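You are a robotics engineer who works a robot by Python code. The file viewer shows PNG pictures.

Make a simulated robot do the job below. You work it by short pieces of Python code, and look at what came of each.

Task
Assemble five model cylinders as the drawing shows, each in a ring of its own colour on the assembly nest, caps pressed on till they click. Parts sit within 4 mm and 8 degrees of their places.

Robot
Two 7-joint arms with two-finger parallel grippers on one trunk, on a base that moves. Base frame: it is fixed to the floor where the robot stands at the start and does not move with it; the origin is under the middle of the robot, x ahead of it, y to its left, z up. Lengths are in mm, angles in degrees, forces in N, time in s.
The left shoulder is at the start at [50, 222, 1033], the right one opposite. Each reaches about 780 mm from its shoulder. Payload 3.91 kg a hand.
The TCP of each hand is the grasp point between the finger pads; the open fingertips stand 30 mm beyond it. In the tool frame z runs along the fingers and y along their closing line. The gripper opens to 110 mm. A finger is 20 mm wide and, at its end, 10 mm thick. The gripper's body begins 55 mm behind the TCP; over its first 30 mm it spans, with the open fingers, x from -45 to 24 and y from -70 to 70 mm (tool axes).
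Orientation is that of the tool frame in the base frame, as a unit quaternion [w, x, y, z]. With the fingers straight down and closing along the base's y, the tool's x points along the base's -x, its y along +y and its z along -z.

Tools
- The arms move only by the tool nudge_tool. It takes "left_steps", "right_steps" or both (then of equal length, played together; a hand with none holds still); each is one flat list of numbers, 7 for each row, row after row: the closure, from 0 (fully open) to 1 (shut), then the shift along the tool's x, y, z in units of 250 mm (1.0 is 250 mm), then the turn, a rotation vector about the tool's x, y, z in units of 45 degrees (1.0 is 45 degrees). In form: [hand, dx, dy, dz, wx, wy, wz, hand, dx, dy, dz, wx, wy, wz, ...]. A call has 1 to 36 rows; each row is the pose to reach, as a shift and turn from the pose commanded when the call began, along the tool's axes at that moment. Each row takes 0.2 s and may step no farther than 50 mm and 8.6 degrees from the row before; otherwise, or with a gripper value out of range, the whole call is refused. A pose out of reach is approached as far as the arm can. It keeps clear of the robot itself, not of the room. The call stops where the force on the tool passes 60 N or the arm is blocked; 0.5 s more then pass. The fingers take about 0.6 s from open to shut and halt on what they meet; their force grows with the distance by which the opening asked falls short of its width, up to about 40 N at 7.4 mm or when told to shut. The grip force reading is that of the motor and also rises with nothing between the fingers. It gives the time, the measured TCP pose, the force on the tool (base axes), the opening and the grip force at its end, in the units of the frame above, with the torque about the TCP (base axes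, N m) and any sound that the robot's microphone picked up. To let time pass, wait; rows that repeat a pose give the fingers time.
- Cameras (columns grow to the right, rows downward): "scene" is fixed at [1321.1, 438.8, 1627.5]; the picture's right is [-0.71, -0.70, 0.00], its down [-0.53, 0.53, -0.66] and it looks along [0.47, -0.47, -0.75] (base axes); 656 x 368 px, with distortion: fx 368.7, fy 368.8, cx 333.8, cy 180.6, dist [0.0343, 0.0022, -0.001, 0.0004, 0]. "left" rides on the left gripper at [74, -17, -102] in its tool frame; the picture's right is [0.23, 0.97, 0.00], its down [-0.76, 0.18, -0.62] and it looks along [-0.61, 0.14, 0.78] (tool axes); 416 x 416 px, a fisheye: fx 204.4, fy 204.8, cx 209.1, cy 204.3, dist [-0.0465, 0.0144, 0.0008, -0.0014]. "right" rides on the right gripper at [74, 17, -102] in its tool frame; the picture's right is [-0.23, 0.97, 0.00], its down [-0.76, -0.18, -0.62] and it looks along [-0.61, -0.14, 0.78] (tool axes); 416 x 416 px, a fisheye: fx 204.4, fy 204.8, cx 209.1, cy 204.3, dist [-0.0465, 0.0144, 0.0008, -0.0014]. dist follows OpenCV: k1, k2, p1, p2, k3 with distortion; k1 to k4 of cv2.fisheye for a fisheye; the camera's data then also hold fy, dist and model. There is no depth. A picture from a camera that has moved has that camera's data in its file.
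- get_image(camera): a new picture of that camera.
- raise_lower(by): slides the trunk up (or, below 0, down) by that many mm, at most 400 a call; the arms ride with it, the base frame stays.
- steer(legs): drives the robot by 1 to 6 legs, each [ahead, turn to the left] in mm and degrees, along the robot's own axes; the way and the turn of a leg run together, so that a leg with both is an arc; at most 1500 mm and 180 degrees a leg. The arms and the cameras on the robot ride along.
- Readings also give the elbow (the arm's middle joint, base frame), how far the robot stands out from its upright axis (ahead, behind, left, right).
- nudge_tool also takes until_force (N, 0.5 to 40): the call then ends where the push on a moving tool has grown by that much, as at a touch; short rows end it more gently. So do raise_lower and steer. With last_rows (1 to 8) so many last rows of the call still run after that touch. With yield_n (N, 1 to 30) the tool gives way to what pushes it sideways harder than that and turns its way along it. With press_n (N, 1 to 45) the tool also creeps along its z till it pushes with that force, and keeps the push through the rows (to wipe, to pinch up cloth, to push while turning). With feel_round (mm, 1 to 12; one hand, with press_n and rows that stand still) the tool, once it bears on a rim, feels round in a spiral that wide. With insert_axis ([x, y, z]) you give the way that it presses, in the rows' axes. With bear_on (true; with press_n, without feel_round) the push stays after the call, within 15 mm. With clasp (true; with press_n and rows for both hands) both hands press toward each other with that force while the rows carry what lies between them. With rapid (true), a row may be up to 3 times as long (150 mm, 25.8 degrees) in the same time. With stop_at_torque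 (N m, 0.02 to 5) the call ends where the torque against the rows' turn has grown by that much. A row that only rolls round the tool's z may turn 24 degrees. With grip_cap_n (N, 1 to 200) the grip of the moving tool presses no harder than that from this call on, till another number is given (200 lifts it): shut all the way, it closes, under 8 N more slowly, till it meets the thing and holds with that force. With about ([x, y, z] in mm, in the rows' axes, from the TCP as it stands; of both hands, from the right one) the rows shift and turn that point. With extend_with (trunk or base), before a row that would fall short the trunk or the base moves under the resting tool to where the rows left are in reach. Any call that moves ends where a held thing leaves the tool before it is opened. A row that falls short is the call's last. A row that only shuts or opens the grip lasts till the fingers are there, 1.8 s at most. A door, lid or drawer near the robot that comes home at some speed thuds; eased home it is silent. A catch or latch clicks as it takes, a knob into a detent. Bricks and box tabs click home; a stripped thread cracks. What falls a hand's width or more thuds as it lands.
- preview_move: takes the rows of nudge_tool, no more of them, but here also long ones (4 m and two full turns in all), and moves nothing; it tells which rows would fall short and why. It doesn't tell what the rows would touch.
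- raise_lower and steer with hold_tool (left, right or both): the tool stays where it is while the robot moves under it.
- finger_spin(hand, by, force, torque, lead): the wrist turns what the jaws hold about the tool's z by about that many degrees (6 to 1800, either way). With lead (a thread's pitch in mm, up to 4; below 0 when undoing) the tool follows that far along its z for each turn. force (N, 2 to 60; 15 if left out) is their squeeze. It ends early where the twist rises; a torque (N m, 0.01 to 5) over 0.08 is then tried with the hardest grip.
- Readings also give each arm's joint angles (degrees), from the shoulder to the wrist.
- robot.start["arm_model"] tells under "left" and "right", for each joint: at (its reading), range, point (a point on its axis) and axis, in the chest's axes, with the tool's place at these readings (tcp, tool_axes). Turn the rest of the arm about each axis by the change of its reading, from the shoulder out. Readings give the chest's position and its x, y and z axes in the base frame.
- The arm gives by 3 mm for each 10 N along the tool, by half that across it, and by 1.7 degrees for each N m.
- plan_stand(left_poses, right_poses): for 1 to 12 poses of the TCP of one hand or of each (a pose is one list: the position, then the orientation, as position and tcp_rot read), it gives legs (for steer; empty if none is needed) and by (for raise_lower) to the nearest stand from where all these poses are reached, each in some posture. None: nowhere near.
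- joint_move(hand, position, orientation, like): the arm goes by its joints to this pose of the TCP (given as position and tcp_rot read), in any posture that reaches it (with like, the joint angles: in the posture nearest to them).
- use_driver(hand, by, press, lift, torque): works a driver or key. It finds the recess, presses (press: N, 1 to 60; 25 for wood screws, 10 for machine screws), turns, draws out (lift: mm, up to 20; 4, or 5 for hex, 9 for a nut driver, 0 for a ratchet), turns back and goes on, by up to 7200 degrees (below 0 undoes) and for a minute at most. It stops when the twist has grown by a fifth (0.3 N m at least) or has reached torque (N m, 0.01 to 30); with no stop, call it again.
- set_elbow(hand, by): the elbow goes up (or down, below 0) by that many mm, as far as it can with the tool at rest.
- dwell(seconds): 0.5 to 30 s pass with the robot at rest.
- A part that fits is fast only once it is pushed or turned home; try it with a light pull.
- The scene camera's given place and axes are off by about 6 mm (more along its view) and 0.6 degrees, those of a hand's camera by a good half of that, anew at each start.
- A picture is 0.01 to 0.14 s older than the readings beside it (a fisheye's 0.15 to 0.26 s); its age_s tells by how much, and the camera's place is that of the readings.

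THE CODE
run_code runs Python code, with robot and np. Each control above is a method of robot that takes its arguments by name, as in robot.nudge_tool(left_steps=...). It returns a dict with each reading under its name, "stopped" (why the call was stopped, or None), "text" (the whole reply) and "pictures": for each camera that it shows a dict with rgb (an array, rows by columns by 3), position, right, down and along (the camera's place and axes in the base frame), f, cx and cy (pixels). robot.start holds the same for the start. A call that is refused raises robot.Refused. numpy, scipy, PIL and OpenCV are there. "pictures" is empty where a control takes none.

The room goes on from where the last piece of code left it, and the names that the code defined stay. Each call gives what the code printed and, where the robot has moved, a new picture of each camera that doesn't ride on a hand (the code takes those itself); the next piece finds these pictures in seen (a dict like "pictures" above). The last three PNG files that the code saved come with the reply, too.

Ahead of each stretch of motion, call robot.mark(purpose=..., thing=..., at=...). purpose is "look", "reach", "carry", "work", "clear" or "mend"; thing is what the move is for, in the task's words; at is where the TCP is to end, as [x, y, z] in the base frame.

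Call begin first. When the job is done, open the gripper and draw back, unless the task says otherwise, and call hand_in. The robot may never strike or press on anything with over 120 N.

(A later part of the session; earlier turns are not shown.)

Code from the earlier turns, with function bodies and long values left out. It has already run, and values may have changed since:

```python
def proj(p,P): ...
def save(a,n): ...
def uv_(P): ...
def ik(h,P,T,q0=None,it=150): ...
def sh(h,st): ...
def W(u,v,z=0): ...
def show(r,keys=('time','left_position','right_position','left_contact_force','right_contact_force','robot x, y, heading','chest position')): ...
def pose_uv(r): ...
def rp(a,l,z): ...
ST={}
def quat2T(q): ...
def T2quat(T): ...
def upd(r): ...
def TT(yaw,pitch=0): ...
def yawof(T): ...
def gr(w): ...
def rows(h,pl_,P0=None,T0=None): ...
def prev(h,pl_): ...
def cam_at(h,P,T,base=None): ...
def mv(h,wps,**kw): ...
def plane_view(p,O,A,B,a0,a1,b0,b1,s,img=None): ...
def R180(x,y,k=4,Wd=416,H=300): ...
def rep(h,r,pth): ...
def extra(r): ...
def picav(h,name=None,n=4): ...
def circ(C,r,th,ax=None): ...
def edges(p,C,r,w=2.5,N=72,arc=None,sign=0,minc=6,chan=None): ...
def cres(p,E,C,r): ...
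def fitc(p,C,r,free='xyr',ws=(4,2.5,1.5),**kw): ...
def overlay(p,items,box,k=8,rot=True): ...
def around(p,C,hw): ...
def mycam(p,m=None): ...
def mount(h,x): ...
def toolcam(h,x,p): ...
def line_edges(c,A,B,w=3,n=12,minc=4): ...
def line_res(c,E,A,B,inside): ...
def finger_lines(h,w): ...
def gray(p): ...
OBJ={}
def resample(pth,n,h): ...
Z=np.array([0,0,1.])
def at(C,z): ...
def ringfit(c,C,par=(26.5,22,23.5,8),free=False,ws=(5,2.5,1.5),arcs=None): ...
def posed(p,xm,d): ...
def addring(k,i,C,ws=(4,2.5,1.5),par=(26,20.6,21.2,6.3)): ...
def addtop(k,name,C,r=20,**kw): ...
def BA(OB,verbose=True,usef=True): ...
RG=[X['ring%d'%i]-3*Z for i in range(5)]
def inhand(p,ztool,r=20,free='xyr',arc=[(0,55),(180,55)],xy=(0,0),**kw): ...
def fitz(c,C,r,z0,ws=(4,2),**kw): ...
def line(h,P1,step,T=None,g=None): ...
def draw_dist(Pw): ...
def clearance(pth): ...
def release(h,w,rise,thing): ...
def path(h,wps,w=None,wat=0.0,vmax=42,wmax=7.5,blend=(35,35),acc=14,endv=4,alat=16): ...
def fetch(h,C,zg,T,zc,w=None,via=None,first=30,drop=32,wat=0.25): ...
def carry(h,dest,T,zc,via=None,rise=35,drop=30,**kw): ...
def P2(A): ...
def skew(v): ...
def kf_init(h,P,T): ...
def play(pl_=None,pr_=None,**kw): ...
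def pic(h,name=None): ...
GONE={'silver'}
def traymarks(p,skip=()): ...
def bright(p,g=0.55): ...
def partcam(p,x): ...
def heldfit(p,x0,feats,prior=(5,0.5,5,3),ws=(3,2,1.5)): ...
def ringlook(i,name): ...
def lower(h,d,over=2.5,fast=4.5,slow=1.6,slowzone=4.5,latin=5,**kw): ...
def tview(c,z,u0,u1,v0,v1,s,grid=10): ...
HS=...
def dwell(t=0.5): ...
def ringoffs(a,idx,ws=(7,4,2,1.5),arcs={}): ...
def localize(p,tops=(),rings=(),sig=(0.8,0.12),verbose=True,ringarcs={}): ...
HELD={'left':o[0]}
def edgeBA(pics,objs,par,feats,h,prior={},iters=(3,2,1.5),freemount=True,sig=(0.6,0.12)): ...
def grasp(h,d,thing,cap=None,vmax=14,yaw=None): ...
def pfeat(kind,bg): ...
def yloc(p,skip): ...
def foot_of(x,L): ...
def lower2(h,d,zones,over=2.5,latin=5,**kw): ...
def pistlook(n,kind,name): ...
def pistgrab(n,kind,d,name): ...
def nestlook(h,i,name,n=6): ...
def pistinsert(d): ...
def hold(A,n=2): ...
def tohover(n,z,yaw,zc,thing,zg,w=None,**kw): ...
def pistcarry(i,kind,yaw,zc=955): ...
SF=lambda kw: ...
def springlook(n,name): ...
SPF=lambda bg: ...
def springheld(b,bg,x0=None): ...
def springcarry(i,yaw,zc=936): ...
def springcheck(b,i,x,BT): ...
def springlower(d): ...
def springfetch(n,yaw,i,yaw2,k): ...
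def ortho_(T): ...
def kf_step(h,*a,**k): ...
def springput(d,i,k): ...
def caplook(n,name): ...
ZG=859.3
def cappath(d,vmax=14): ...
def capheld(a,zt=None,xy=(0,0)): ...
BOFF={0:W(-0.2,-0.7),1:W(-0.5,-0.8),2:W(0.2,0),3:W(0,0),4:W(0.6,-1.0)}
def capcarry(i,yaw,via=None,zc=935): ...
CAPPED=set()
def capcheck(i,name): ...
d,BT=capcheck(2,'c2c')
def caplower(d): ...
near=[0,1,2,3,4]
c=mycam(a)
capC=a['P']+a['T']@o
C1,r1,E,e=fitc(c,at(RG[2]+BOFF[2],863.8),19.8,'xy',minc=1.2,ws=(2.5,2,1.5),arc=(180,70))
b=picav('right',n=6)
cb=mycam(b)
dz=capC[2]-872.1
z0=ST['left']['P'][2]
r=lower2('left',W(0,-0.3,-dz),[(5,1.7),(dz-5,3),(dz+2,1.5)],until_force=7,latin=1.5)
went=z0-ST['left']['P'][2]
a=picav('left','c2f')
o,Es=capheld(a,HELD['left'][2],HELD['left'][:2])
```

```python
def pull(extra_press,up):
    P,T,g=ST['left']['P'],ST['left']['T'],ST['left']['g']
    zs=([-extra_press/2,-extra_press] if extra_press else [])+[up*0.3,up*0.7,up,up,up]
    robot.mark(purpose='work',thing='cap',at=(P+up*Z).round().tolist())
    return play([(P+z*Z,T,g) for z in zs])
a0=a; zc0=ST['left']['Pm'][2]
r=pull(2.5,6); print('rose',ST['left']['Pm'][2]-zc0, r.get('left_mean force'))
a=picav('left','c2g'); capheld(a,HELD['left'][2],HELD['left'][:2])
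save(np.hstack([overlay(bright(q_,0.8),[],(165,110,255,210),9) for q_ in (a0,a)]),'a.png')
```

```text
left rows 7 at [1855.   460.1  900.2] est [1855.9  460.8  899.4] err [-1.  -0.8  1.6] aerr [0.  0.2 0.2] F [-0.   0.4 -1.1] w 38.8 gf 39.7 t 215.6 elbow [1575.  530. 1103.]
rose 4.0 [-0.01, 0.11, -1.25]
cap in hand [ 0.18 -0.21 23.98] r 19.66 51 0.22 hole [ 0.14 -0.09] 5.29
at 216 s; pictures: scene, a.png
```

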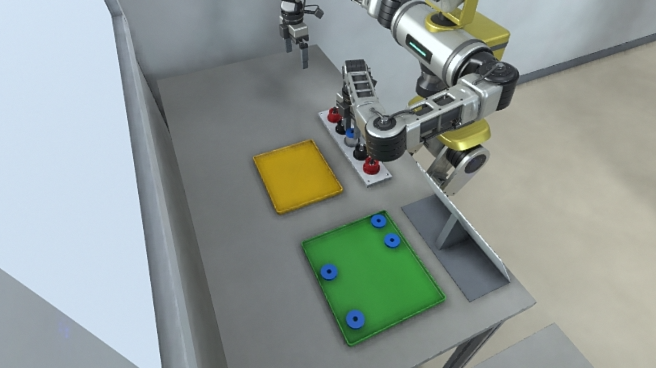

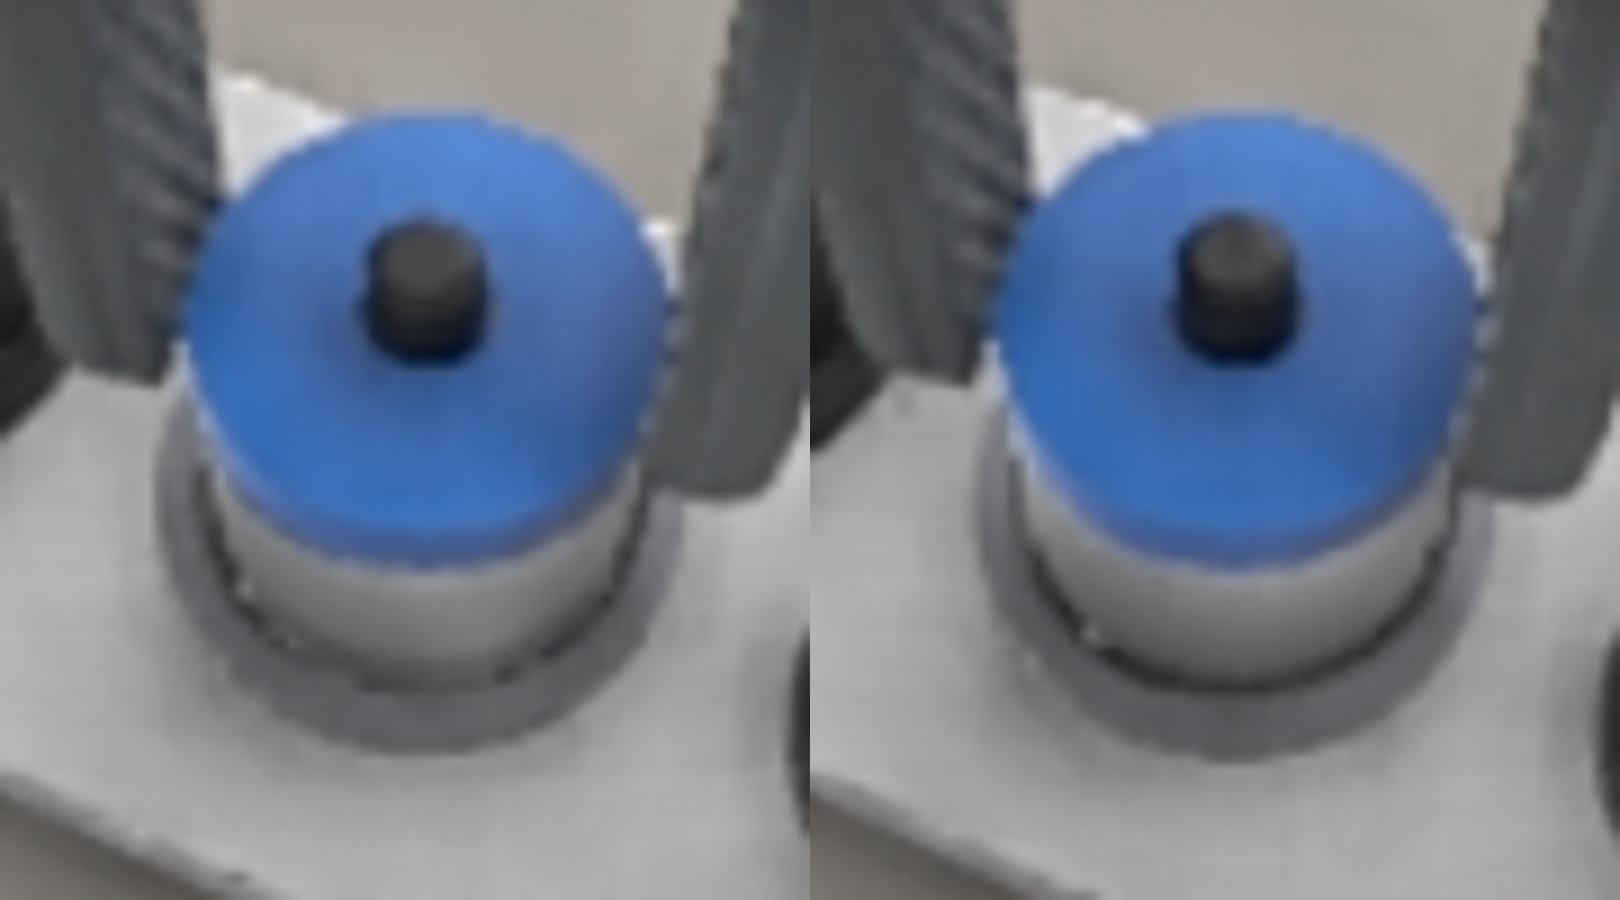

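```python
def setdown(dz):
    P,T,g=ST['left']['P'],ST['left']['T'],ST['left']['g']
    robot.mark(purpose='carry',thing='cylinder',at=(P-dz*Z).round().tolist())
    n=int(np.ceil((dz+0.6)/1.6)); return play([(P-(dz+0.6)*(k+1)/n*Z,T,g) for k in range(n)])
r=setdown(4.0)
release('left',54,21,'cap'); CAPPED.add(2)
a=picav('left','c2h'); save(overlay(bright(a,0.8),[],(110,80,320,220),6),'a.png')
for k,yws in (('cap3',(100,110)),('cap4',(115,125,135))):
    for yw in yws:
        A=fetch('left',OBJ[k],ZG,TT(yw),928); print(k,yw,clearance(A).min(),end=' '); play(A,preview=True)
```

```text
left rows 3 at [1855.3  459.8  896.8] est [1855.9  460.7  895.5] err [-0.7 -1.   2. ] aerr [0.  0.1 0.2] F [-0.3 -0.3  2.3] w 38.8 gf 40.0 t 216.4 elbow [1574.  530. 1104.]
left rows 3 at [1855.1  459.2  917.2] est [1855.8  460.5  916.6] err [-0.8 -1.5  0.7] aerr [ 0.2  0.1 -0. ] F [ 0.4 -0.4 -0.8] w 53.6 gf 0.0 t 217.7 elbow [1576.  531. 1113.]
cap3 100 101.0 every row is in reach
cap3 110 109.0 every row is in reach
cap4 115 73.0 every row is in reach
cap4 125 79.0 every row is in reach
cap4 135 81.0 every row is in reach
at 218 s; pictures: scene, a.png
```

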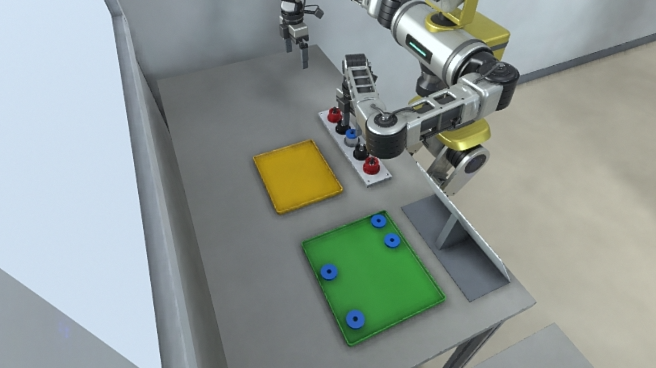

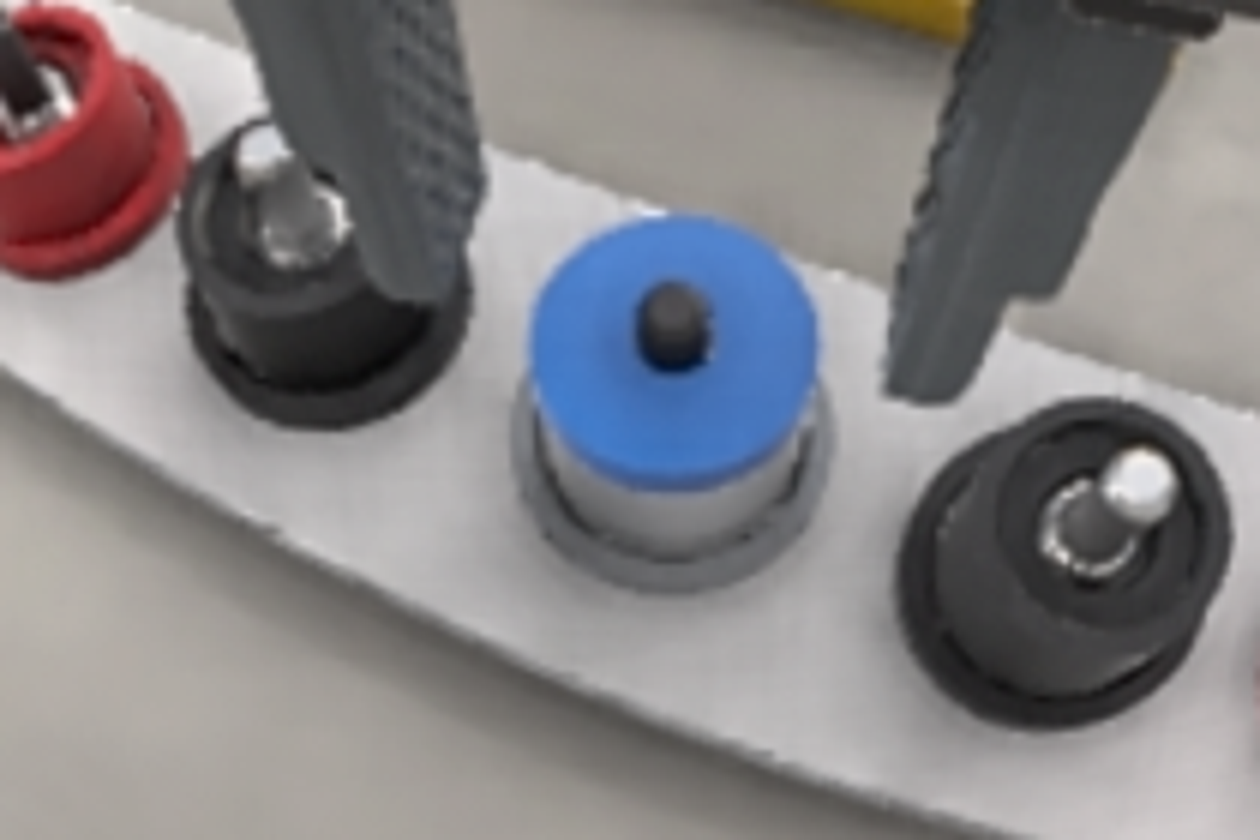

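```python
def capfetch(n,yaw,via=None,w=None):
    A=fetch('left',OBJ[n]+W(-0.8,-0.2),ZG,TT(yaw),928,via=via,w=w,drop=36); cl=clearance(A); assert cl.min()>15; P2(A)
    A+=[(A[-1][0],A[-1][1],1.0)]*2
    robot.mark(purpose='reach',thing='cap',at=A[-1][0].round().tolist())
    r=play(A); assert 36.5<r['left_grip_width']<40.5; GONE.add(n)
    a=picav('left',n+'b'); localize(a,traymarks(a),sig=(0.8,0.12)); o,Es=capheld(a); HELD['left']=o
    save(overlay(a,Es,(130,90,300,230),5),'b.png')
capfetch('cap3',102)
capcarry(0,70)
d,BT=capcheck(0,'cap3c')
```

```text
[[1846, 467, 920], [1824, 482, 925], [1792, 503, 928], [1757, 526, 928], [1722, 548, 928], [1688, 571, 928], [1653, 594, 928], [1619, 617, 928], [1584, 640, 928], [1549, 662, 928], [1515, 685, 927], [1487, 703, 921], [1471, 714, 907], [1467, 717, 886], [1467, 717, 868], [1467, 717, 859]]
left rows 18 at [1467.2  717.1  857.5] est [1466.8  717.   858.7] err [ 0.5  0.1 -1.8] aerr [ 0.   0.3 -0.1] F [-0.9  0.9  0. ] w 38.5 gf 39.8 t 222.0 elbow [1388.  446. 1104.]
no landmarks
cap in hand [-0.33 -0.07 22.21] r 19.8 48 0.16 hole [-0.36 -0.18] 5.38
[170. 171. 169. 159. 142. 125. 116. 118. 129. 149. 166. 186. 212. 241. 274. 305. 329. 345. 350.]
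left rows 21 at [1987.3  459.1  921.7] est [1987.3  458.8  921.4] err [-0.1  0.4  0.4] aerr [ 0.2 -0.1  0.1] F [-0.1 -0.   0.5] w 38.5 gf 39.9 t 226.3 elbow [1706.  508. 1119.]
  loc 3 dP [-0.5 -0.   0.5] dR [ 0.03  0.08 -0.08] res [-0.  -0.1  0.  -0.   0.1  0.2]
  barrel 0 [ 0.4 -0.5] 27 0.22
  barrel 1 [ 0.2 -1. ] 62 0.18
  cap 2 [ 0.7 -0.1] 69 0.17
cap in hand [-0.19 -0.2  22.21] r 19.63 44 0.18 hole [-0.25 -0.07] 5.34
to go [  1.1   0.1 -27.7] by map [  0.5  -0.1 -27.7]
at 226 s; pictures: scene, b.png, a.png
```

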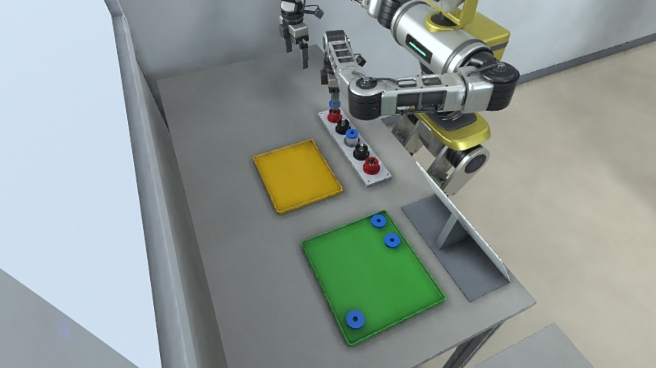

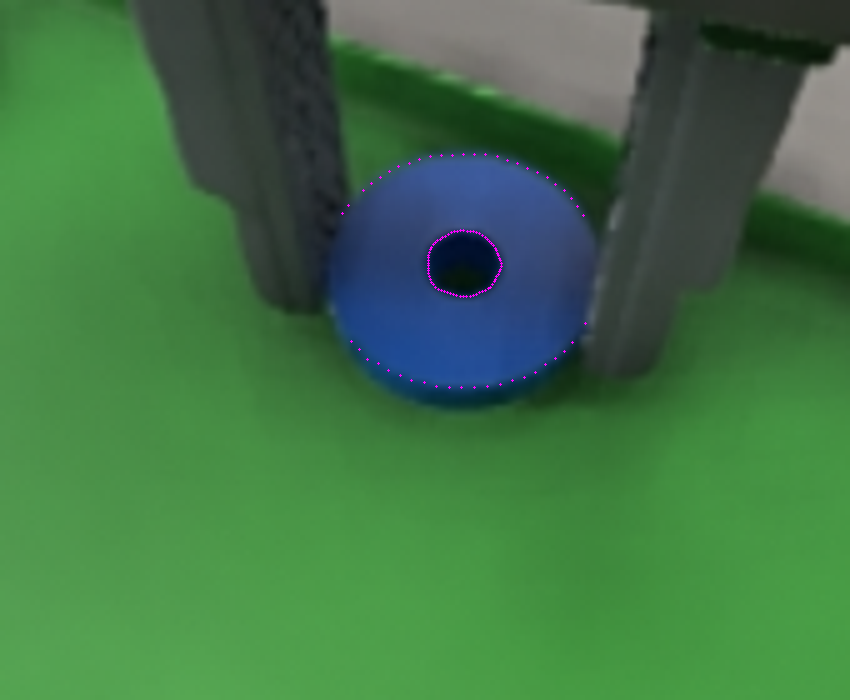

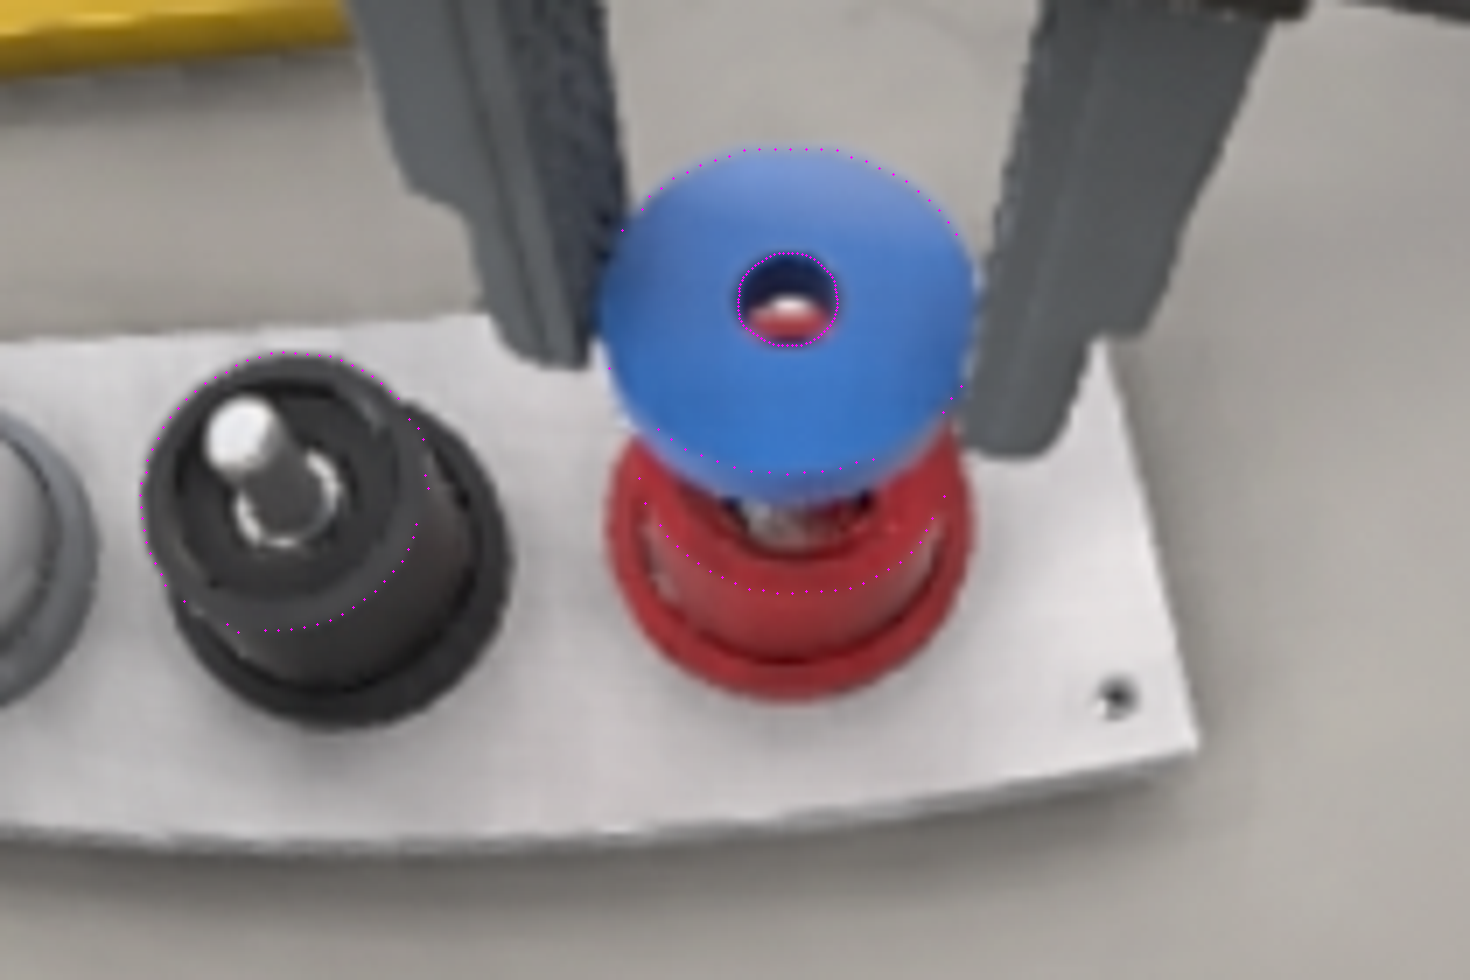

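```python
def caplower(d):
    dz=-d[2]; z0=ST['left']['Pm'][2]
    r=lower2('left',d,[(7,3.6),(16,2.3),(dz-5,3.5),(dz+2.5,1.6)],until_force=9,latin=4)
    print('went',round(z0-ST['left']['Pm'][2],1),'seated at',round(dz,1),'cap top',round(ST['left']['Pm'][2]-HELD['left'][2],1))
    return 'snap' in r['text'] or 'click' in r['text']
snap=caplower(d+W(-0.25,-0.15)); print(snap)
a0=picav('left'); capheld(a0,HELD['left'][2],HELD['left'][:2]); save(overlay(bright(a0,0.8),[],(150,100,270,220),7),'a.png')
```

```text
left rows 13 at [1987.   458.   895.5] est [1988.2  458.7  891.2] err [-1.2 -0.7  4.3] aerr [ 0.1 -0.2  0.2] F [-1.7 -0.1  6.8] w 38.5 gf 40.1 t 229.2 elbow [1704.  508. 1107.]
['heard: snap']
went 26.2 seated at 27.7 cap top 873.3
True
cap in hand [-0.15 -0.2  22.21] r 19.68 46 0.2 hole [-0.43 -0.08] 5.46
at 229 s; pictures: scene, a.png
```

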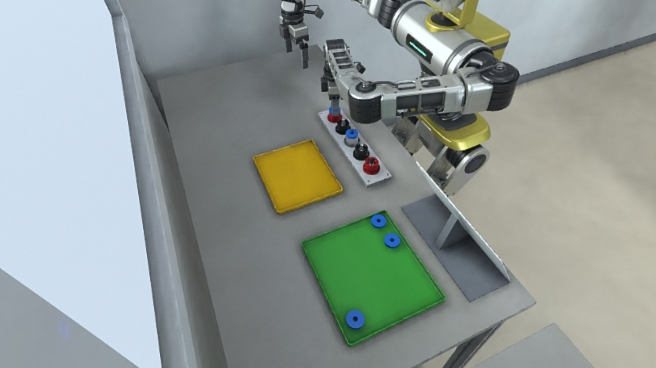

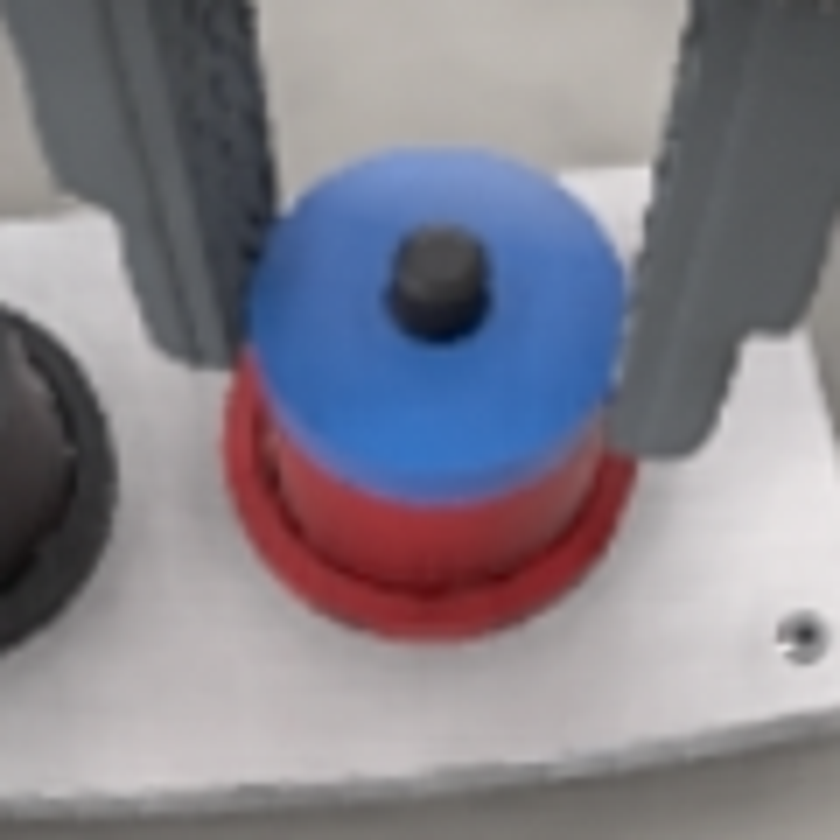

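```python
def pullcheck(a0):
    zc0=ST['left']['Pm'][2]; F0=ST['r']['left_contact_force'][2]
    r=pull(2.5,max(F0,0)*0.33+3.8); print('rose',round(ST['left']['Pm'][2]-zc0,1), r.get('left_mean force'))
    a=picav('left'); capheld(a,HELD['left'][2],HELD['left'][:2])
    save(np.hstack([overlay(bright(q_,0.8),[],(165,110,255,210),8) for q_ in (a0,a)]),'d.png')
pullcheck(a0)
```

```text
left rows 7 at [1988.3  457.3  897.4] est [1988.2  458.6  897.3] err [ 0.1 -1.4  0.2] aerr [ 0.1 -0.   0.2] F [ 0.2  0.2 -0.6] w 38.5 gf 40.4 t 230.7 elbow [1704.  509. 1109.]
rose 1.9 [-0.23, 0.2, -0.7]
cap in hand [-0.19 -0.21 22.21] r 19.64 48 0.19 hole [-0.46 -0.14] 5.48
at 231 s; pictures: scene, d.png
```

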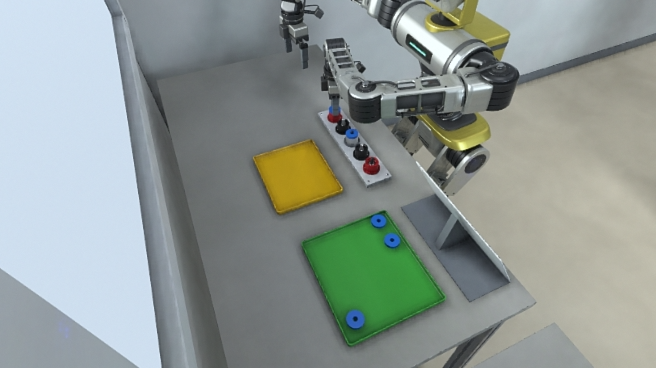

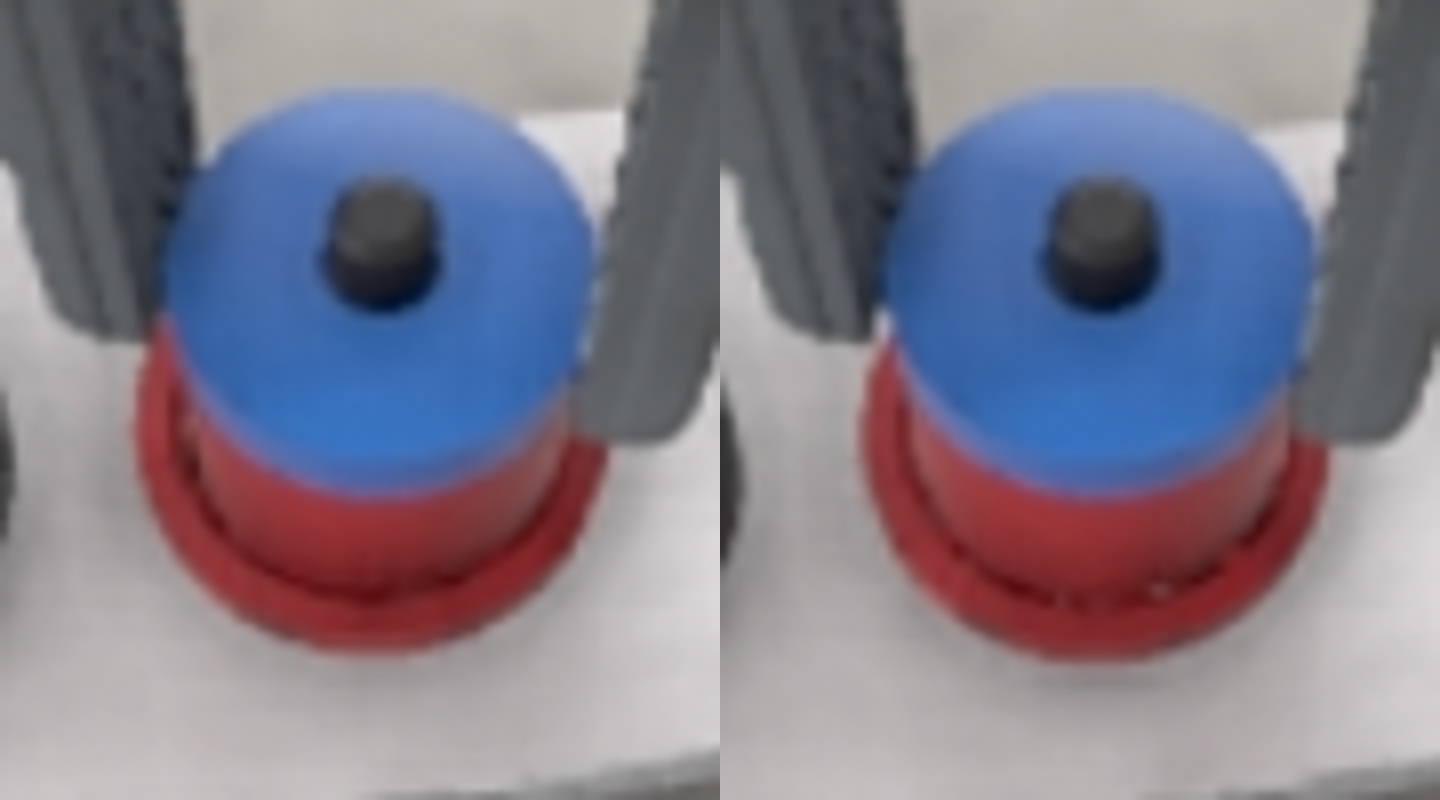

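```python
print(uv_(ST['left']['P']), ST['left']['g'])
```

```text
[[1988.2  458.6  897.3]] 1.0
at 231 s; pictures: none, as the robot has not moved
```

```python
setdown(3.8)
release('left',54,21,'cap'); CAPPED.add(0)
a=picav('left','r0done'); save(overlay(bright(a,0.8),[],(0,0,416,416),2),'a.png')
```

```text
left rows 3 at [1988.2  457.5  895.4] est [1988.2  458.6  892.9] err [-0.  -1.   2.5] aerr [ 0.1 -0.2  0.2] F [-1.  -0.6  5. ] w 38.5 gf 40.1 t 231.5 elbow [1705.  506. 1107.]
left rows 3 at [1986.9  457.7  914.3] est [1988.   458.4  914. ] err [-1.2 -0.9  0.4] aerr [ 0.1 -0.2  0.1] F [ 0.6  0.9 -0.2] w 54.3 gf 0.0 t 233.2 elbow [1699.  507. 1113.]
at 233 s; pictures: scene, a.png
```

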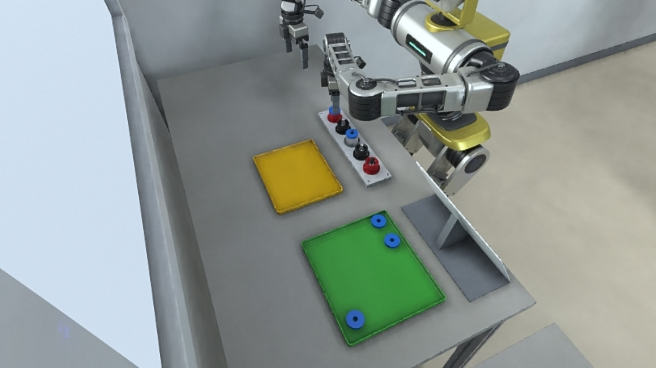

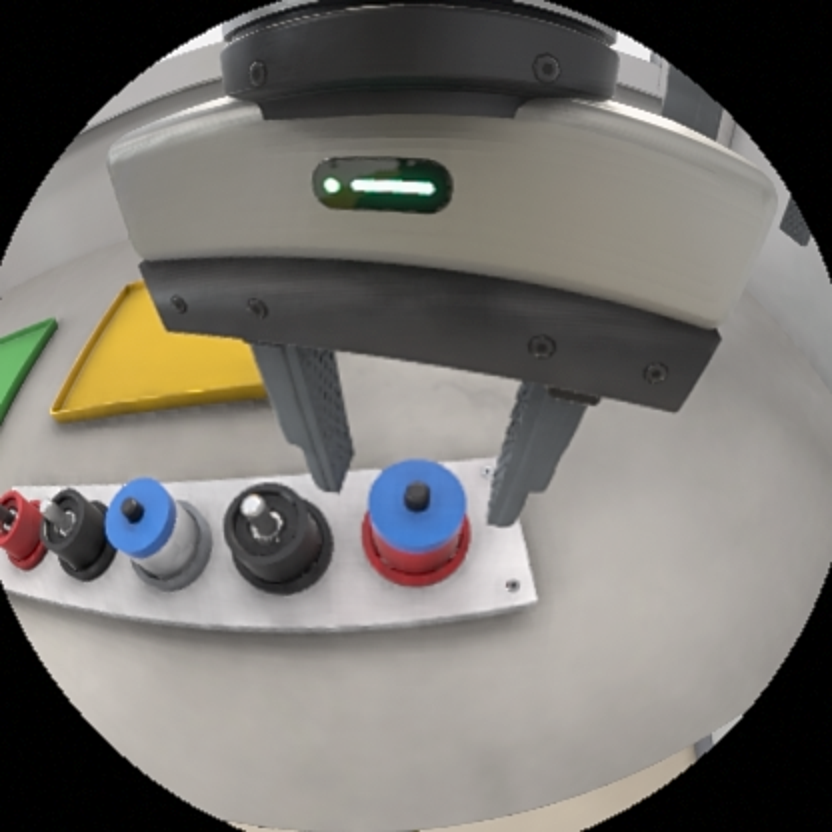

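```python
print({k:uv_(v)[0] for k,v in OBJ.items() if k.startswith('cap')}, GONE)
print(HS)
for yaw in (115,120,125):
    A=fetch('left',OBJ['cap4']+W(-0.8,-0.2),ZG,TT(yaw),928,w=54,drop=36); print(yaw,len(A),clearance(A)); P2(A)
```

```text
{'cap4': array([1340.2,  712. ,  835.9]), 'cap3': array([1467.5,  717.2,  835.9]), 'cap2': array([1412.6,  597.4,  835.9]), 'cap1': array([1479.3,  535.6,  835.9]), 'cap0': array([1546. ,  536.9,  835.9])} {'silver', 'blackF', 'blackB', 'redF', 'cap2', 'redB', 'cap3'}
[((80, -17, -108), 32), ((60, -12, -130), 18), ((-42, -54, -58), 8), ((-42, -54, -90), 8), ((-42, -54, -120), 8), ((-42, 54, -58), 8), ((-42, 54, -90), 8), ((-42, 54, -120), 8), ((22, -54, -58), 8), ((22, -54, -90), 8), ((22, -54, -120), 8), ((22, 54, -58), 8), ((22, 54, -90), 8), ((22, 54, -120), 8), ((0, 0, -150), 48), ((0, 0, -190), 55)]
115 22 [340. 317. 284. 249. 216. 185. 158. 136. 120.  98.  84.  82.  92. 108. 124. 140. 155. 165. 169. 166. 164. 164.]
[[1977, 463, 918], [1954, 472, 924], [1919, 485, 928], [1881, 500, 928], [1844, 515, 928], [1806, 530, 928], [1768, 544, 928], [1730, 559, 928], [1692, 574, 928], [1654, 589, 928], [1616, 604, 928], [1579, 618, 928], [1541, 633, 928], [1503, 648, 928], [1465, 663, 928], [1427, 678, 928], [1390, 692, 927], [1360, 704, 920], [1343, 710, 906], [1339, 712, 885], [1339, 712, 868], [1339, 712, 859]]
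120 22 [340. 318. 284. 249. 216. 185. 157. 135. 122. 101.  87.  85.  94. 110. 126. 143. 159. 169. 173. 170. 168. 168.]
[[1977, 463, 918], [1954, 472, 924], [1919, 485, 928], [1881, 500, 928], [1844, 515, 928], [1806, 530, 928], [1768, 544, 928], [1730, 559, 928], [1692, 574, 928], [1654, 589, 928], [1616, 604, 928], [1579, 618, 928], [1541, 633, 928], [1503, 648, 928], [1465, 663, 928], [1427, 678, 928], [1390, 692, 927], [1360, 704, 920], [1343, 710, 906], [1339, 712, 885], [1339, 712, 868], [1339, 712, 859]]
125 22 [340. 318. 284. 249. 216. 184. 157. 135. 120. 104.  91.  88.  96. 113. 129. 147. 163. 174. 177. 175. 173. 172.]
[[1977, 463, 918], [1954, 472, 924], [1919, 485, 928], [1881, 500, 928], [1844, 515, 928], [1806, 530, 928], [1768, 544, 928], [1730, 559, 928], [1692, 574, 928], [1654, 589, 928], [1616, 604, 928], [1579, 618, 928], [1541, 633, 928], [1503, 648, 928], [1465, 663, 928], [1427, 678, 928], [1390, 692, 927], [1360, 704, 920], [1343, 710, 906], [1339, 712, 885], [1339, 712, 868], [1339, 712, 859]]
at 233 s; pictures: none, as the robot has not moved
```

```python
capfetch('cap4',120,w=54)
```

```text
[[1977, 463, 918], [1954, 472, 924], [1919, 485, 928], [1881, 500, 928], [1844, 515, 928], [1806, 530, 928], [1768, 544, 928], [1730, 559, 928], [1692, 574, 928], [1654, 589, 928], [1616, 604, 928], [1579, 618, 928], [1541, 633, 928], [1503, 648, 928], [1465, 663, 928], [1427, 678, 928], [1390, 692, 927], [1360, 704, 920], [1343, 710, 906], [1339, 712, 885], [1339, 712, 868], [1339, 712, 859]]
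left rows 24 at [1339.3  712.2  858.3] est [1339.5  711.9  858.9] err [-0.2  0.4 -1. ] aerr [-0.2 -0.  -0.1] F [-0.3  0.7  0.1] w 37.6 gf 39.7 t 238.7 elbow [1371.  432. 1101.]
no landmarks
cap in hand [-0.93 -0.1  22.69] r 19.87 50 0.12 hole [-0.93 -0.14] 5.36
at 239 s; pictures: scene, b.png
```

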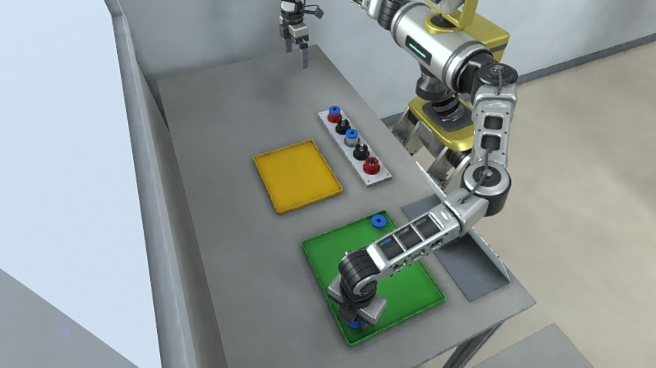

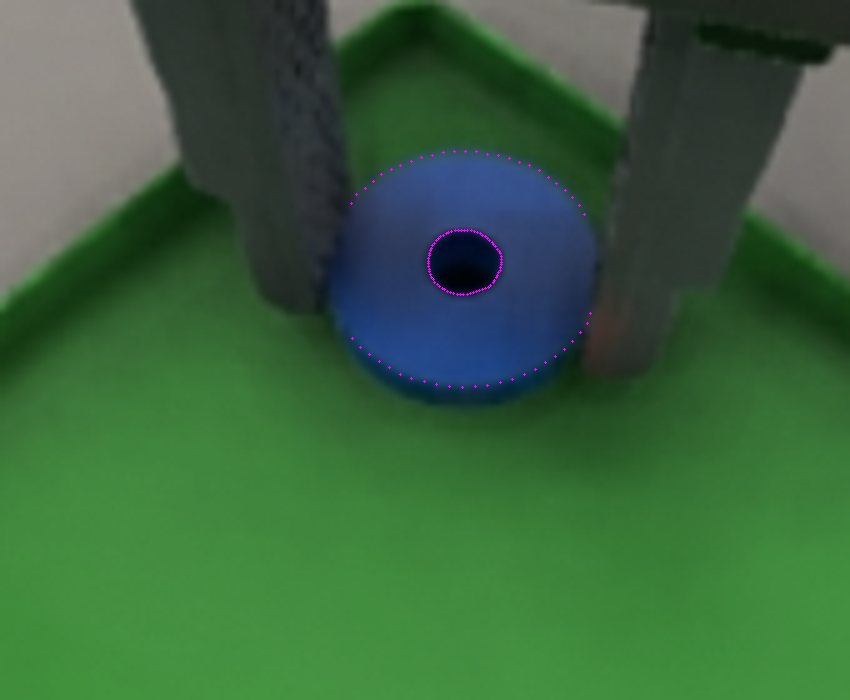

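```python
capcarry(1,85)
d,BT=capcheck(1,'c1h')
```

```text
[169. 172. 174. 170. 155. 138. 121. 104.  89.  83.  90. 100. 106. 124. 149. 179. 212. 242. 266. 281. 285.]
left rows 23 at [1921.4  458.1  922. ] est [1921.   458.4  921.8] err [ 0.5 -0.3  0.2] aerr [-0.1  0.1  0.1] F [ 0.3  0.8 -0.7] w 37.6 gf 39.9 t 243.4 elbow [1637.  527. 1120.]
  loc 4 dP [0.2 0.7 0.6] dR [ 0.03  0.   -0.08] res [-0.   0.1  0.  -0.2  0.   0.1 -0.   0.1]
  cap 0 [-0.3 -0.6] 64 0.22
  barrel 1 [-0.2 -0.9] 26 0.21
  cap 2 [ 0.4 -0.2] 68 0.22
  barrel 3 [0.7 0. ] 65 0.21
cap in hand [-0.76 -0.07 22.69] r 19.69 51 0.17 hole [-0.83 -0.08] 5.41
to go [ -0.   -0.5 -27.8] by map [ -0.3  -0.4 -27.8]
at 243 s; pictures: scene, a.png
```

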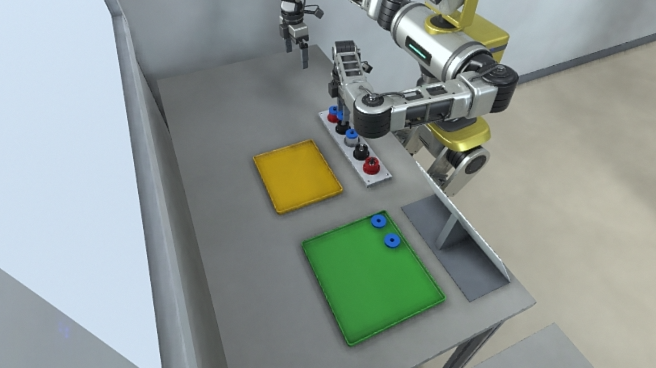

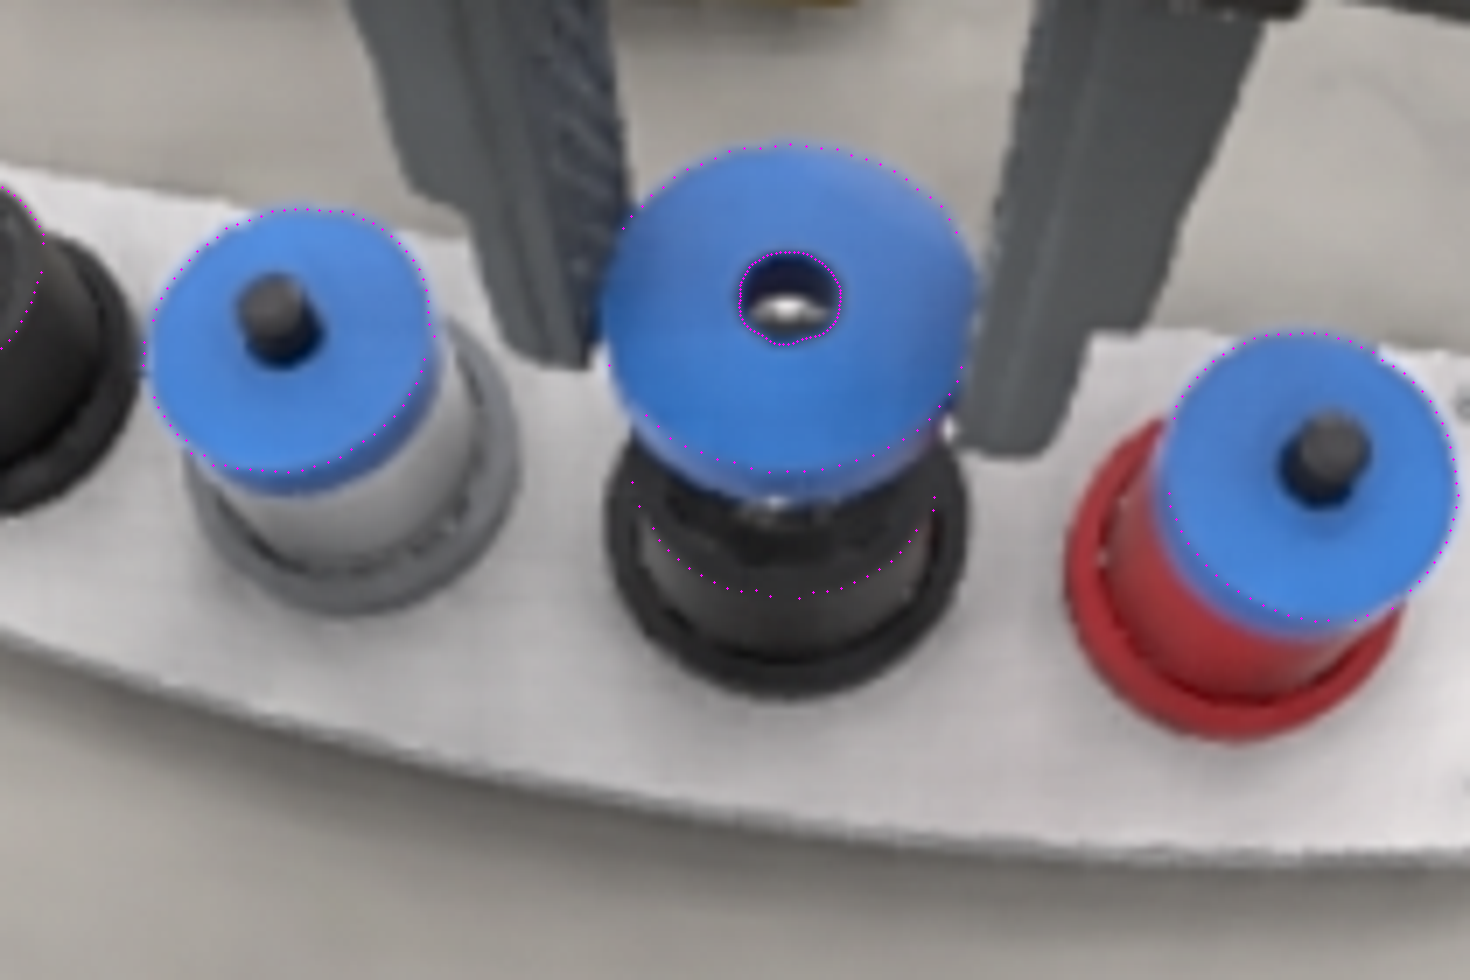

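```python
snap=caplower(d); print(snap)
a0=picav('left'); capheld(a0,HELD['left'][2],HELD['left'][:2]); save(overlay(bright(a0,0.8),[],(110,80,320,220),5),'a.png')
```

```text
left rows 13 at [1922.   457.2  893.9] est [1921.   457.9  891.6] err [ 1.  -0.7  2.3] aerr [0.1 0.1 0.1] F [-0.8  0.7  8. ] w 37.6 gf 40.4 t 246.3 elbow [1639.  525. 1104.]
['heard: snap']
went 28.1 seated at 27.8 cap top 871.2
True
cap in hand [-0.75 -0.09 22.69] r 19.68 52 0.19 hole [-0.67 -0.36] 5.4
at 246 s; pictures: scene, a.png
```

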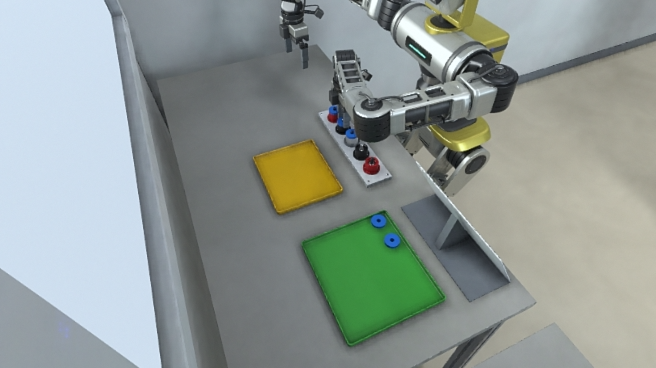

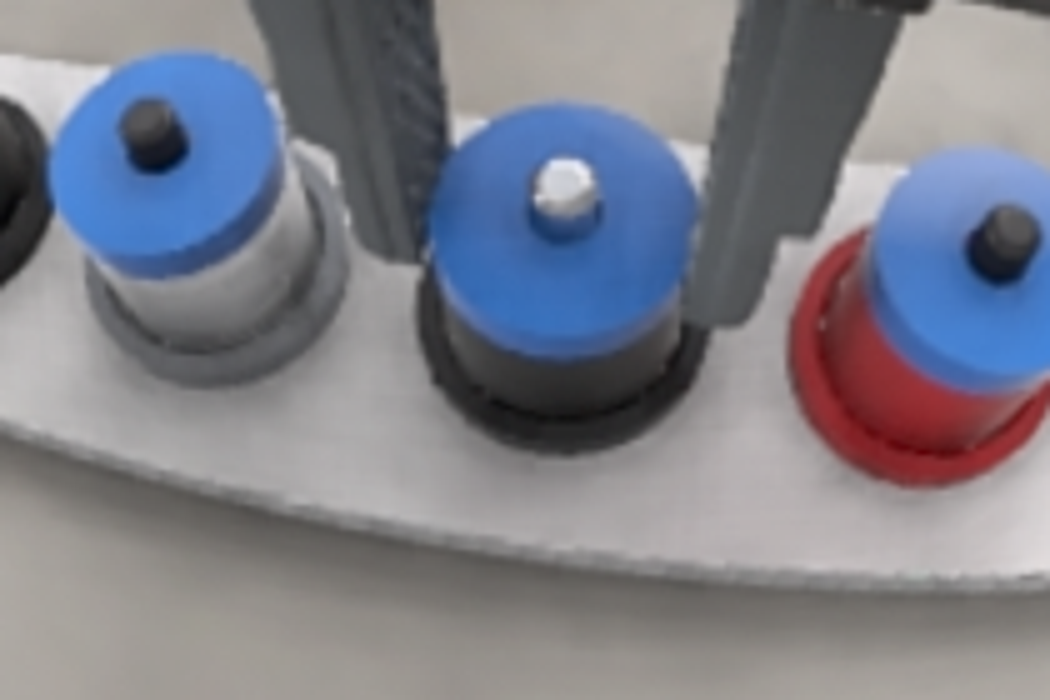

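```python
pullcheck(a0)
```

```text
left rows 7 at [1921.   458.5  898. ] est [1921.  458.  898.] err [0.1 0.6 0. ] aerr [ 0.  -0.   0.1] F [ 0.5 -0.  -0.6] w 37.6 gf 39.8 t 247.8 elbow [1639.  523. 1106.]
rose 4.1 [0.51, -0.1, -0.58]
cap in hand [-0.75 -0.13 22.69] r 19.69 52 0.19 hole [-0.66 -0.35] 5.43
at 248 s; pictures: scene, d.png
```

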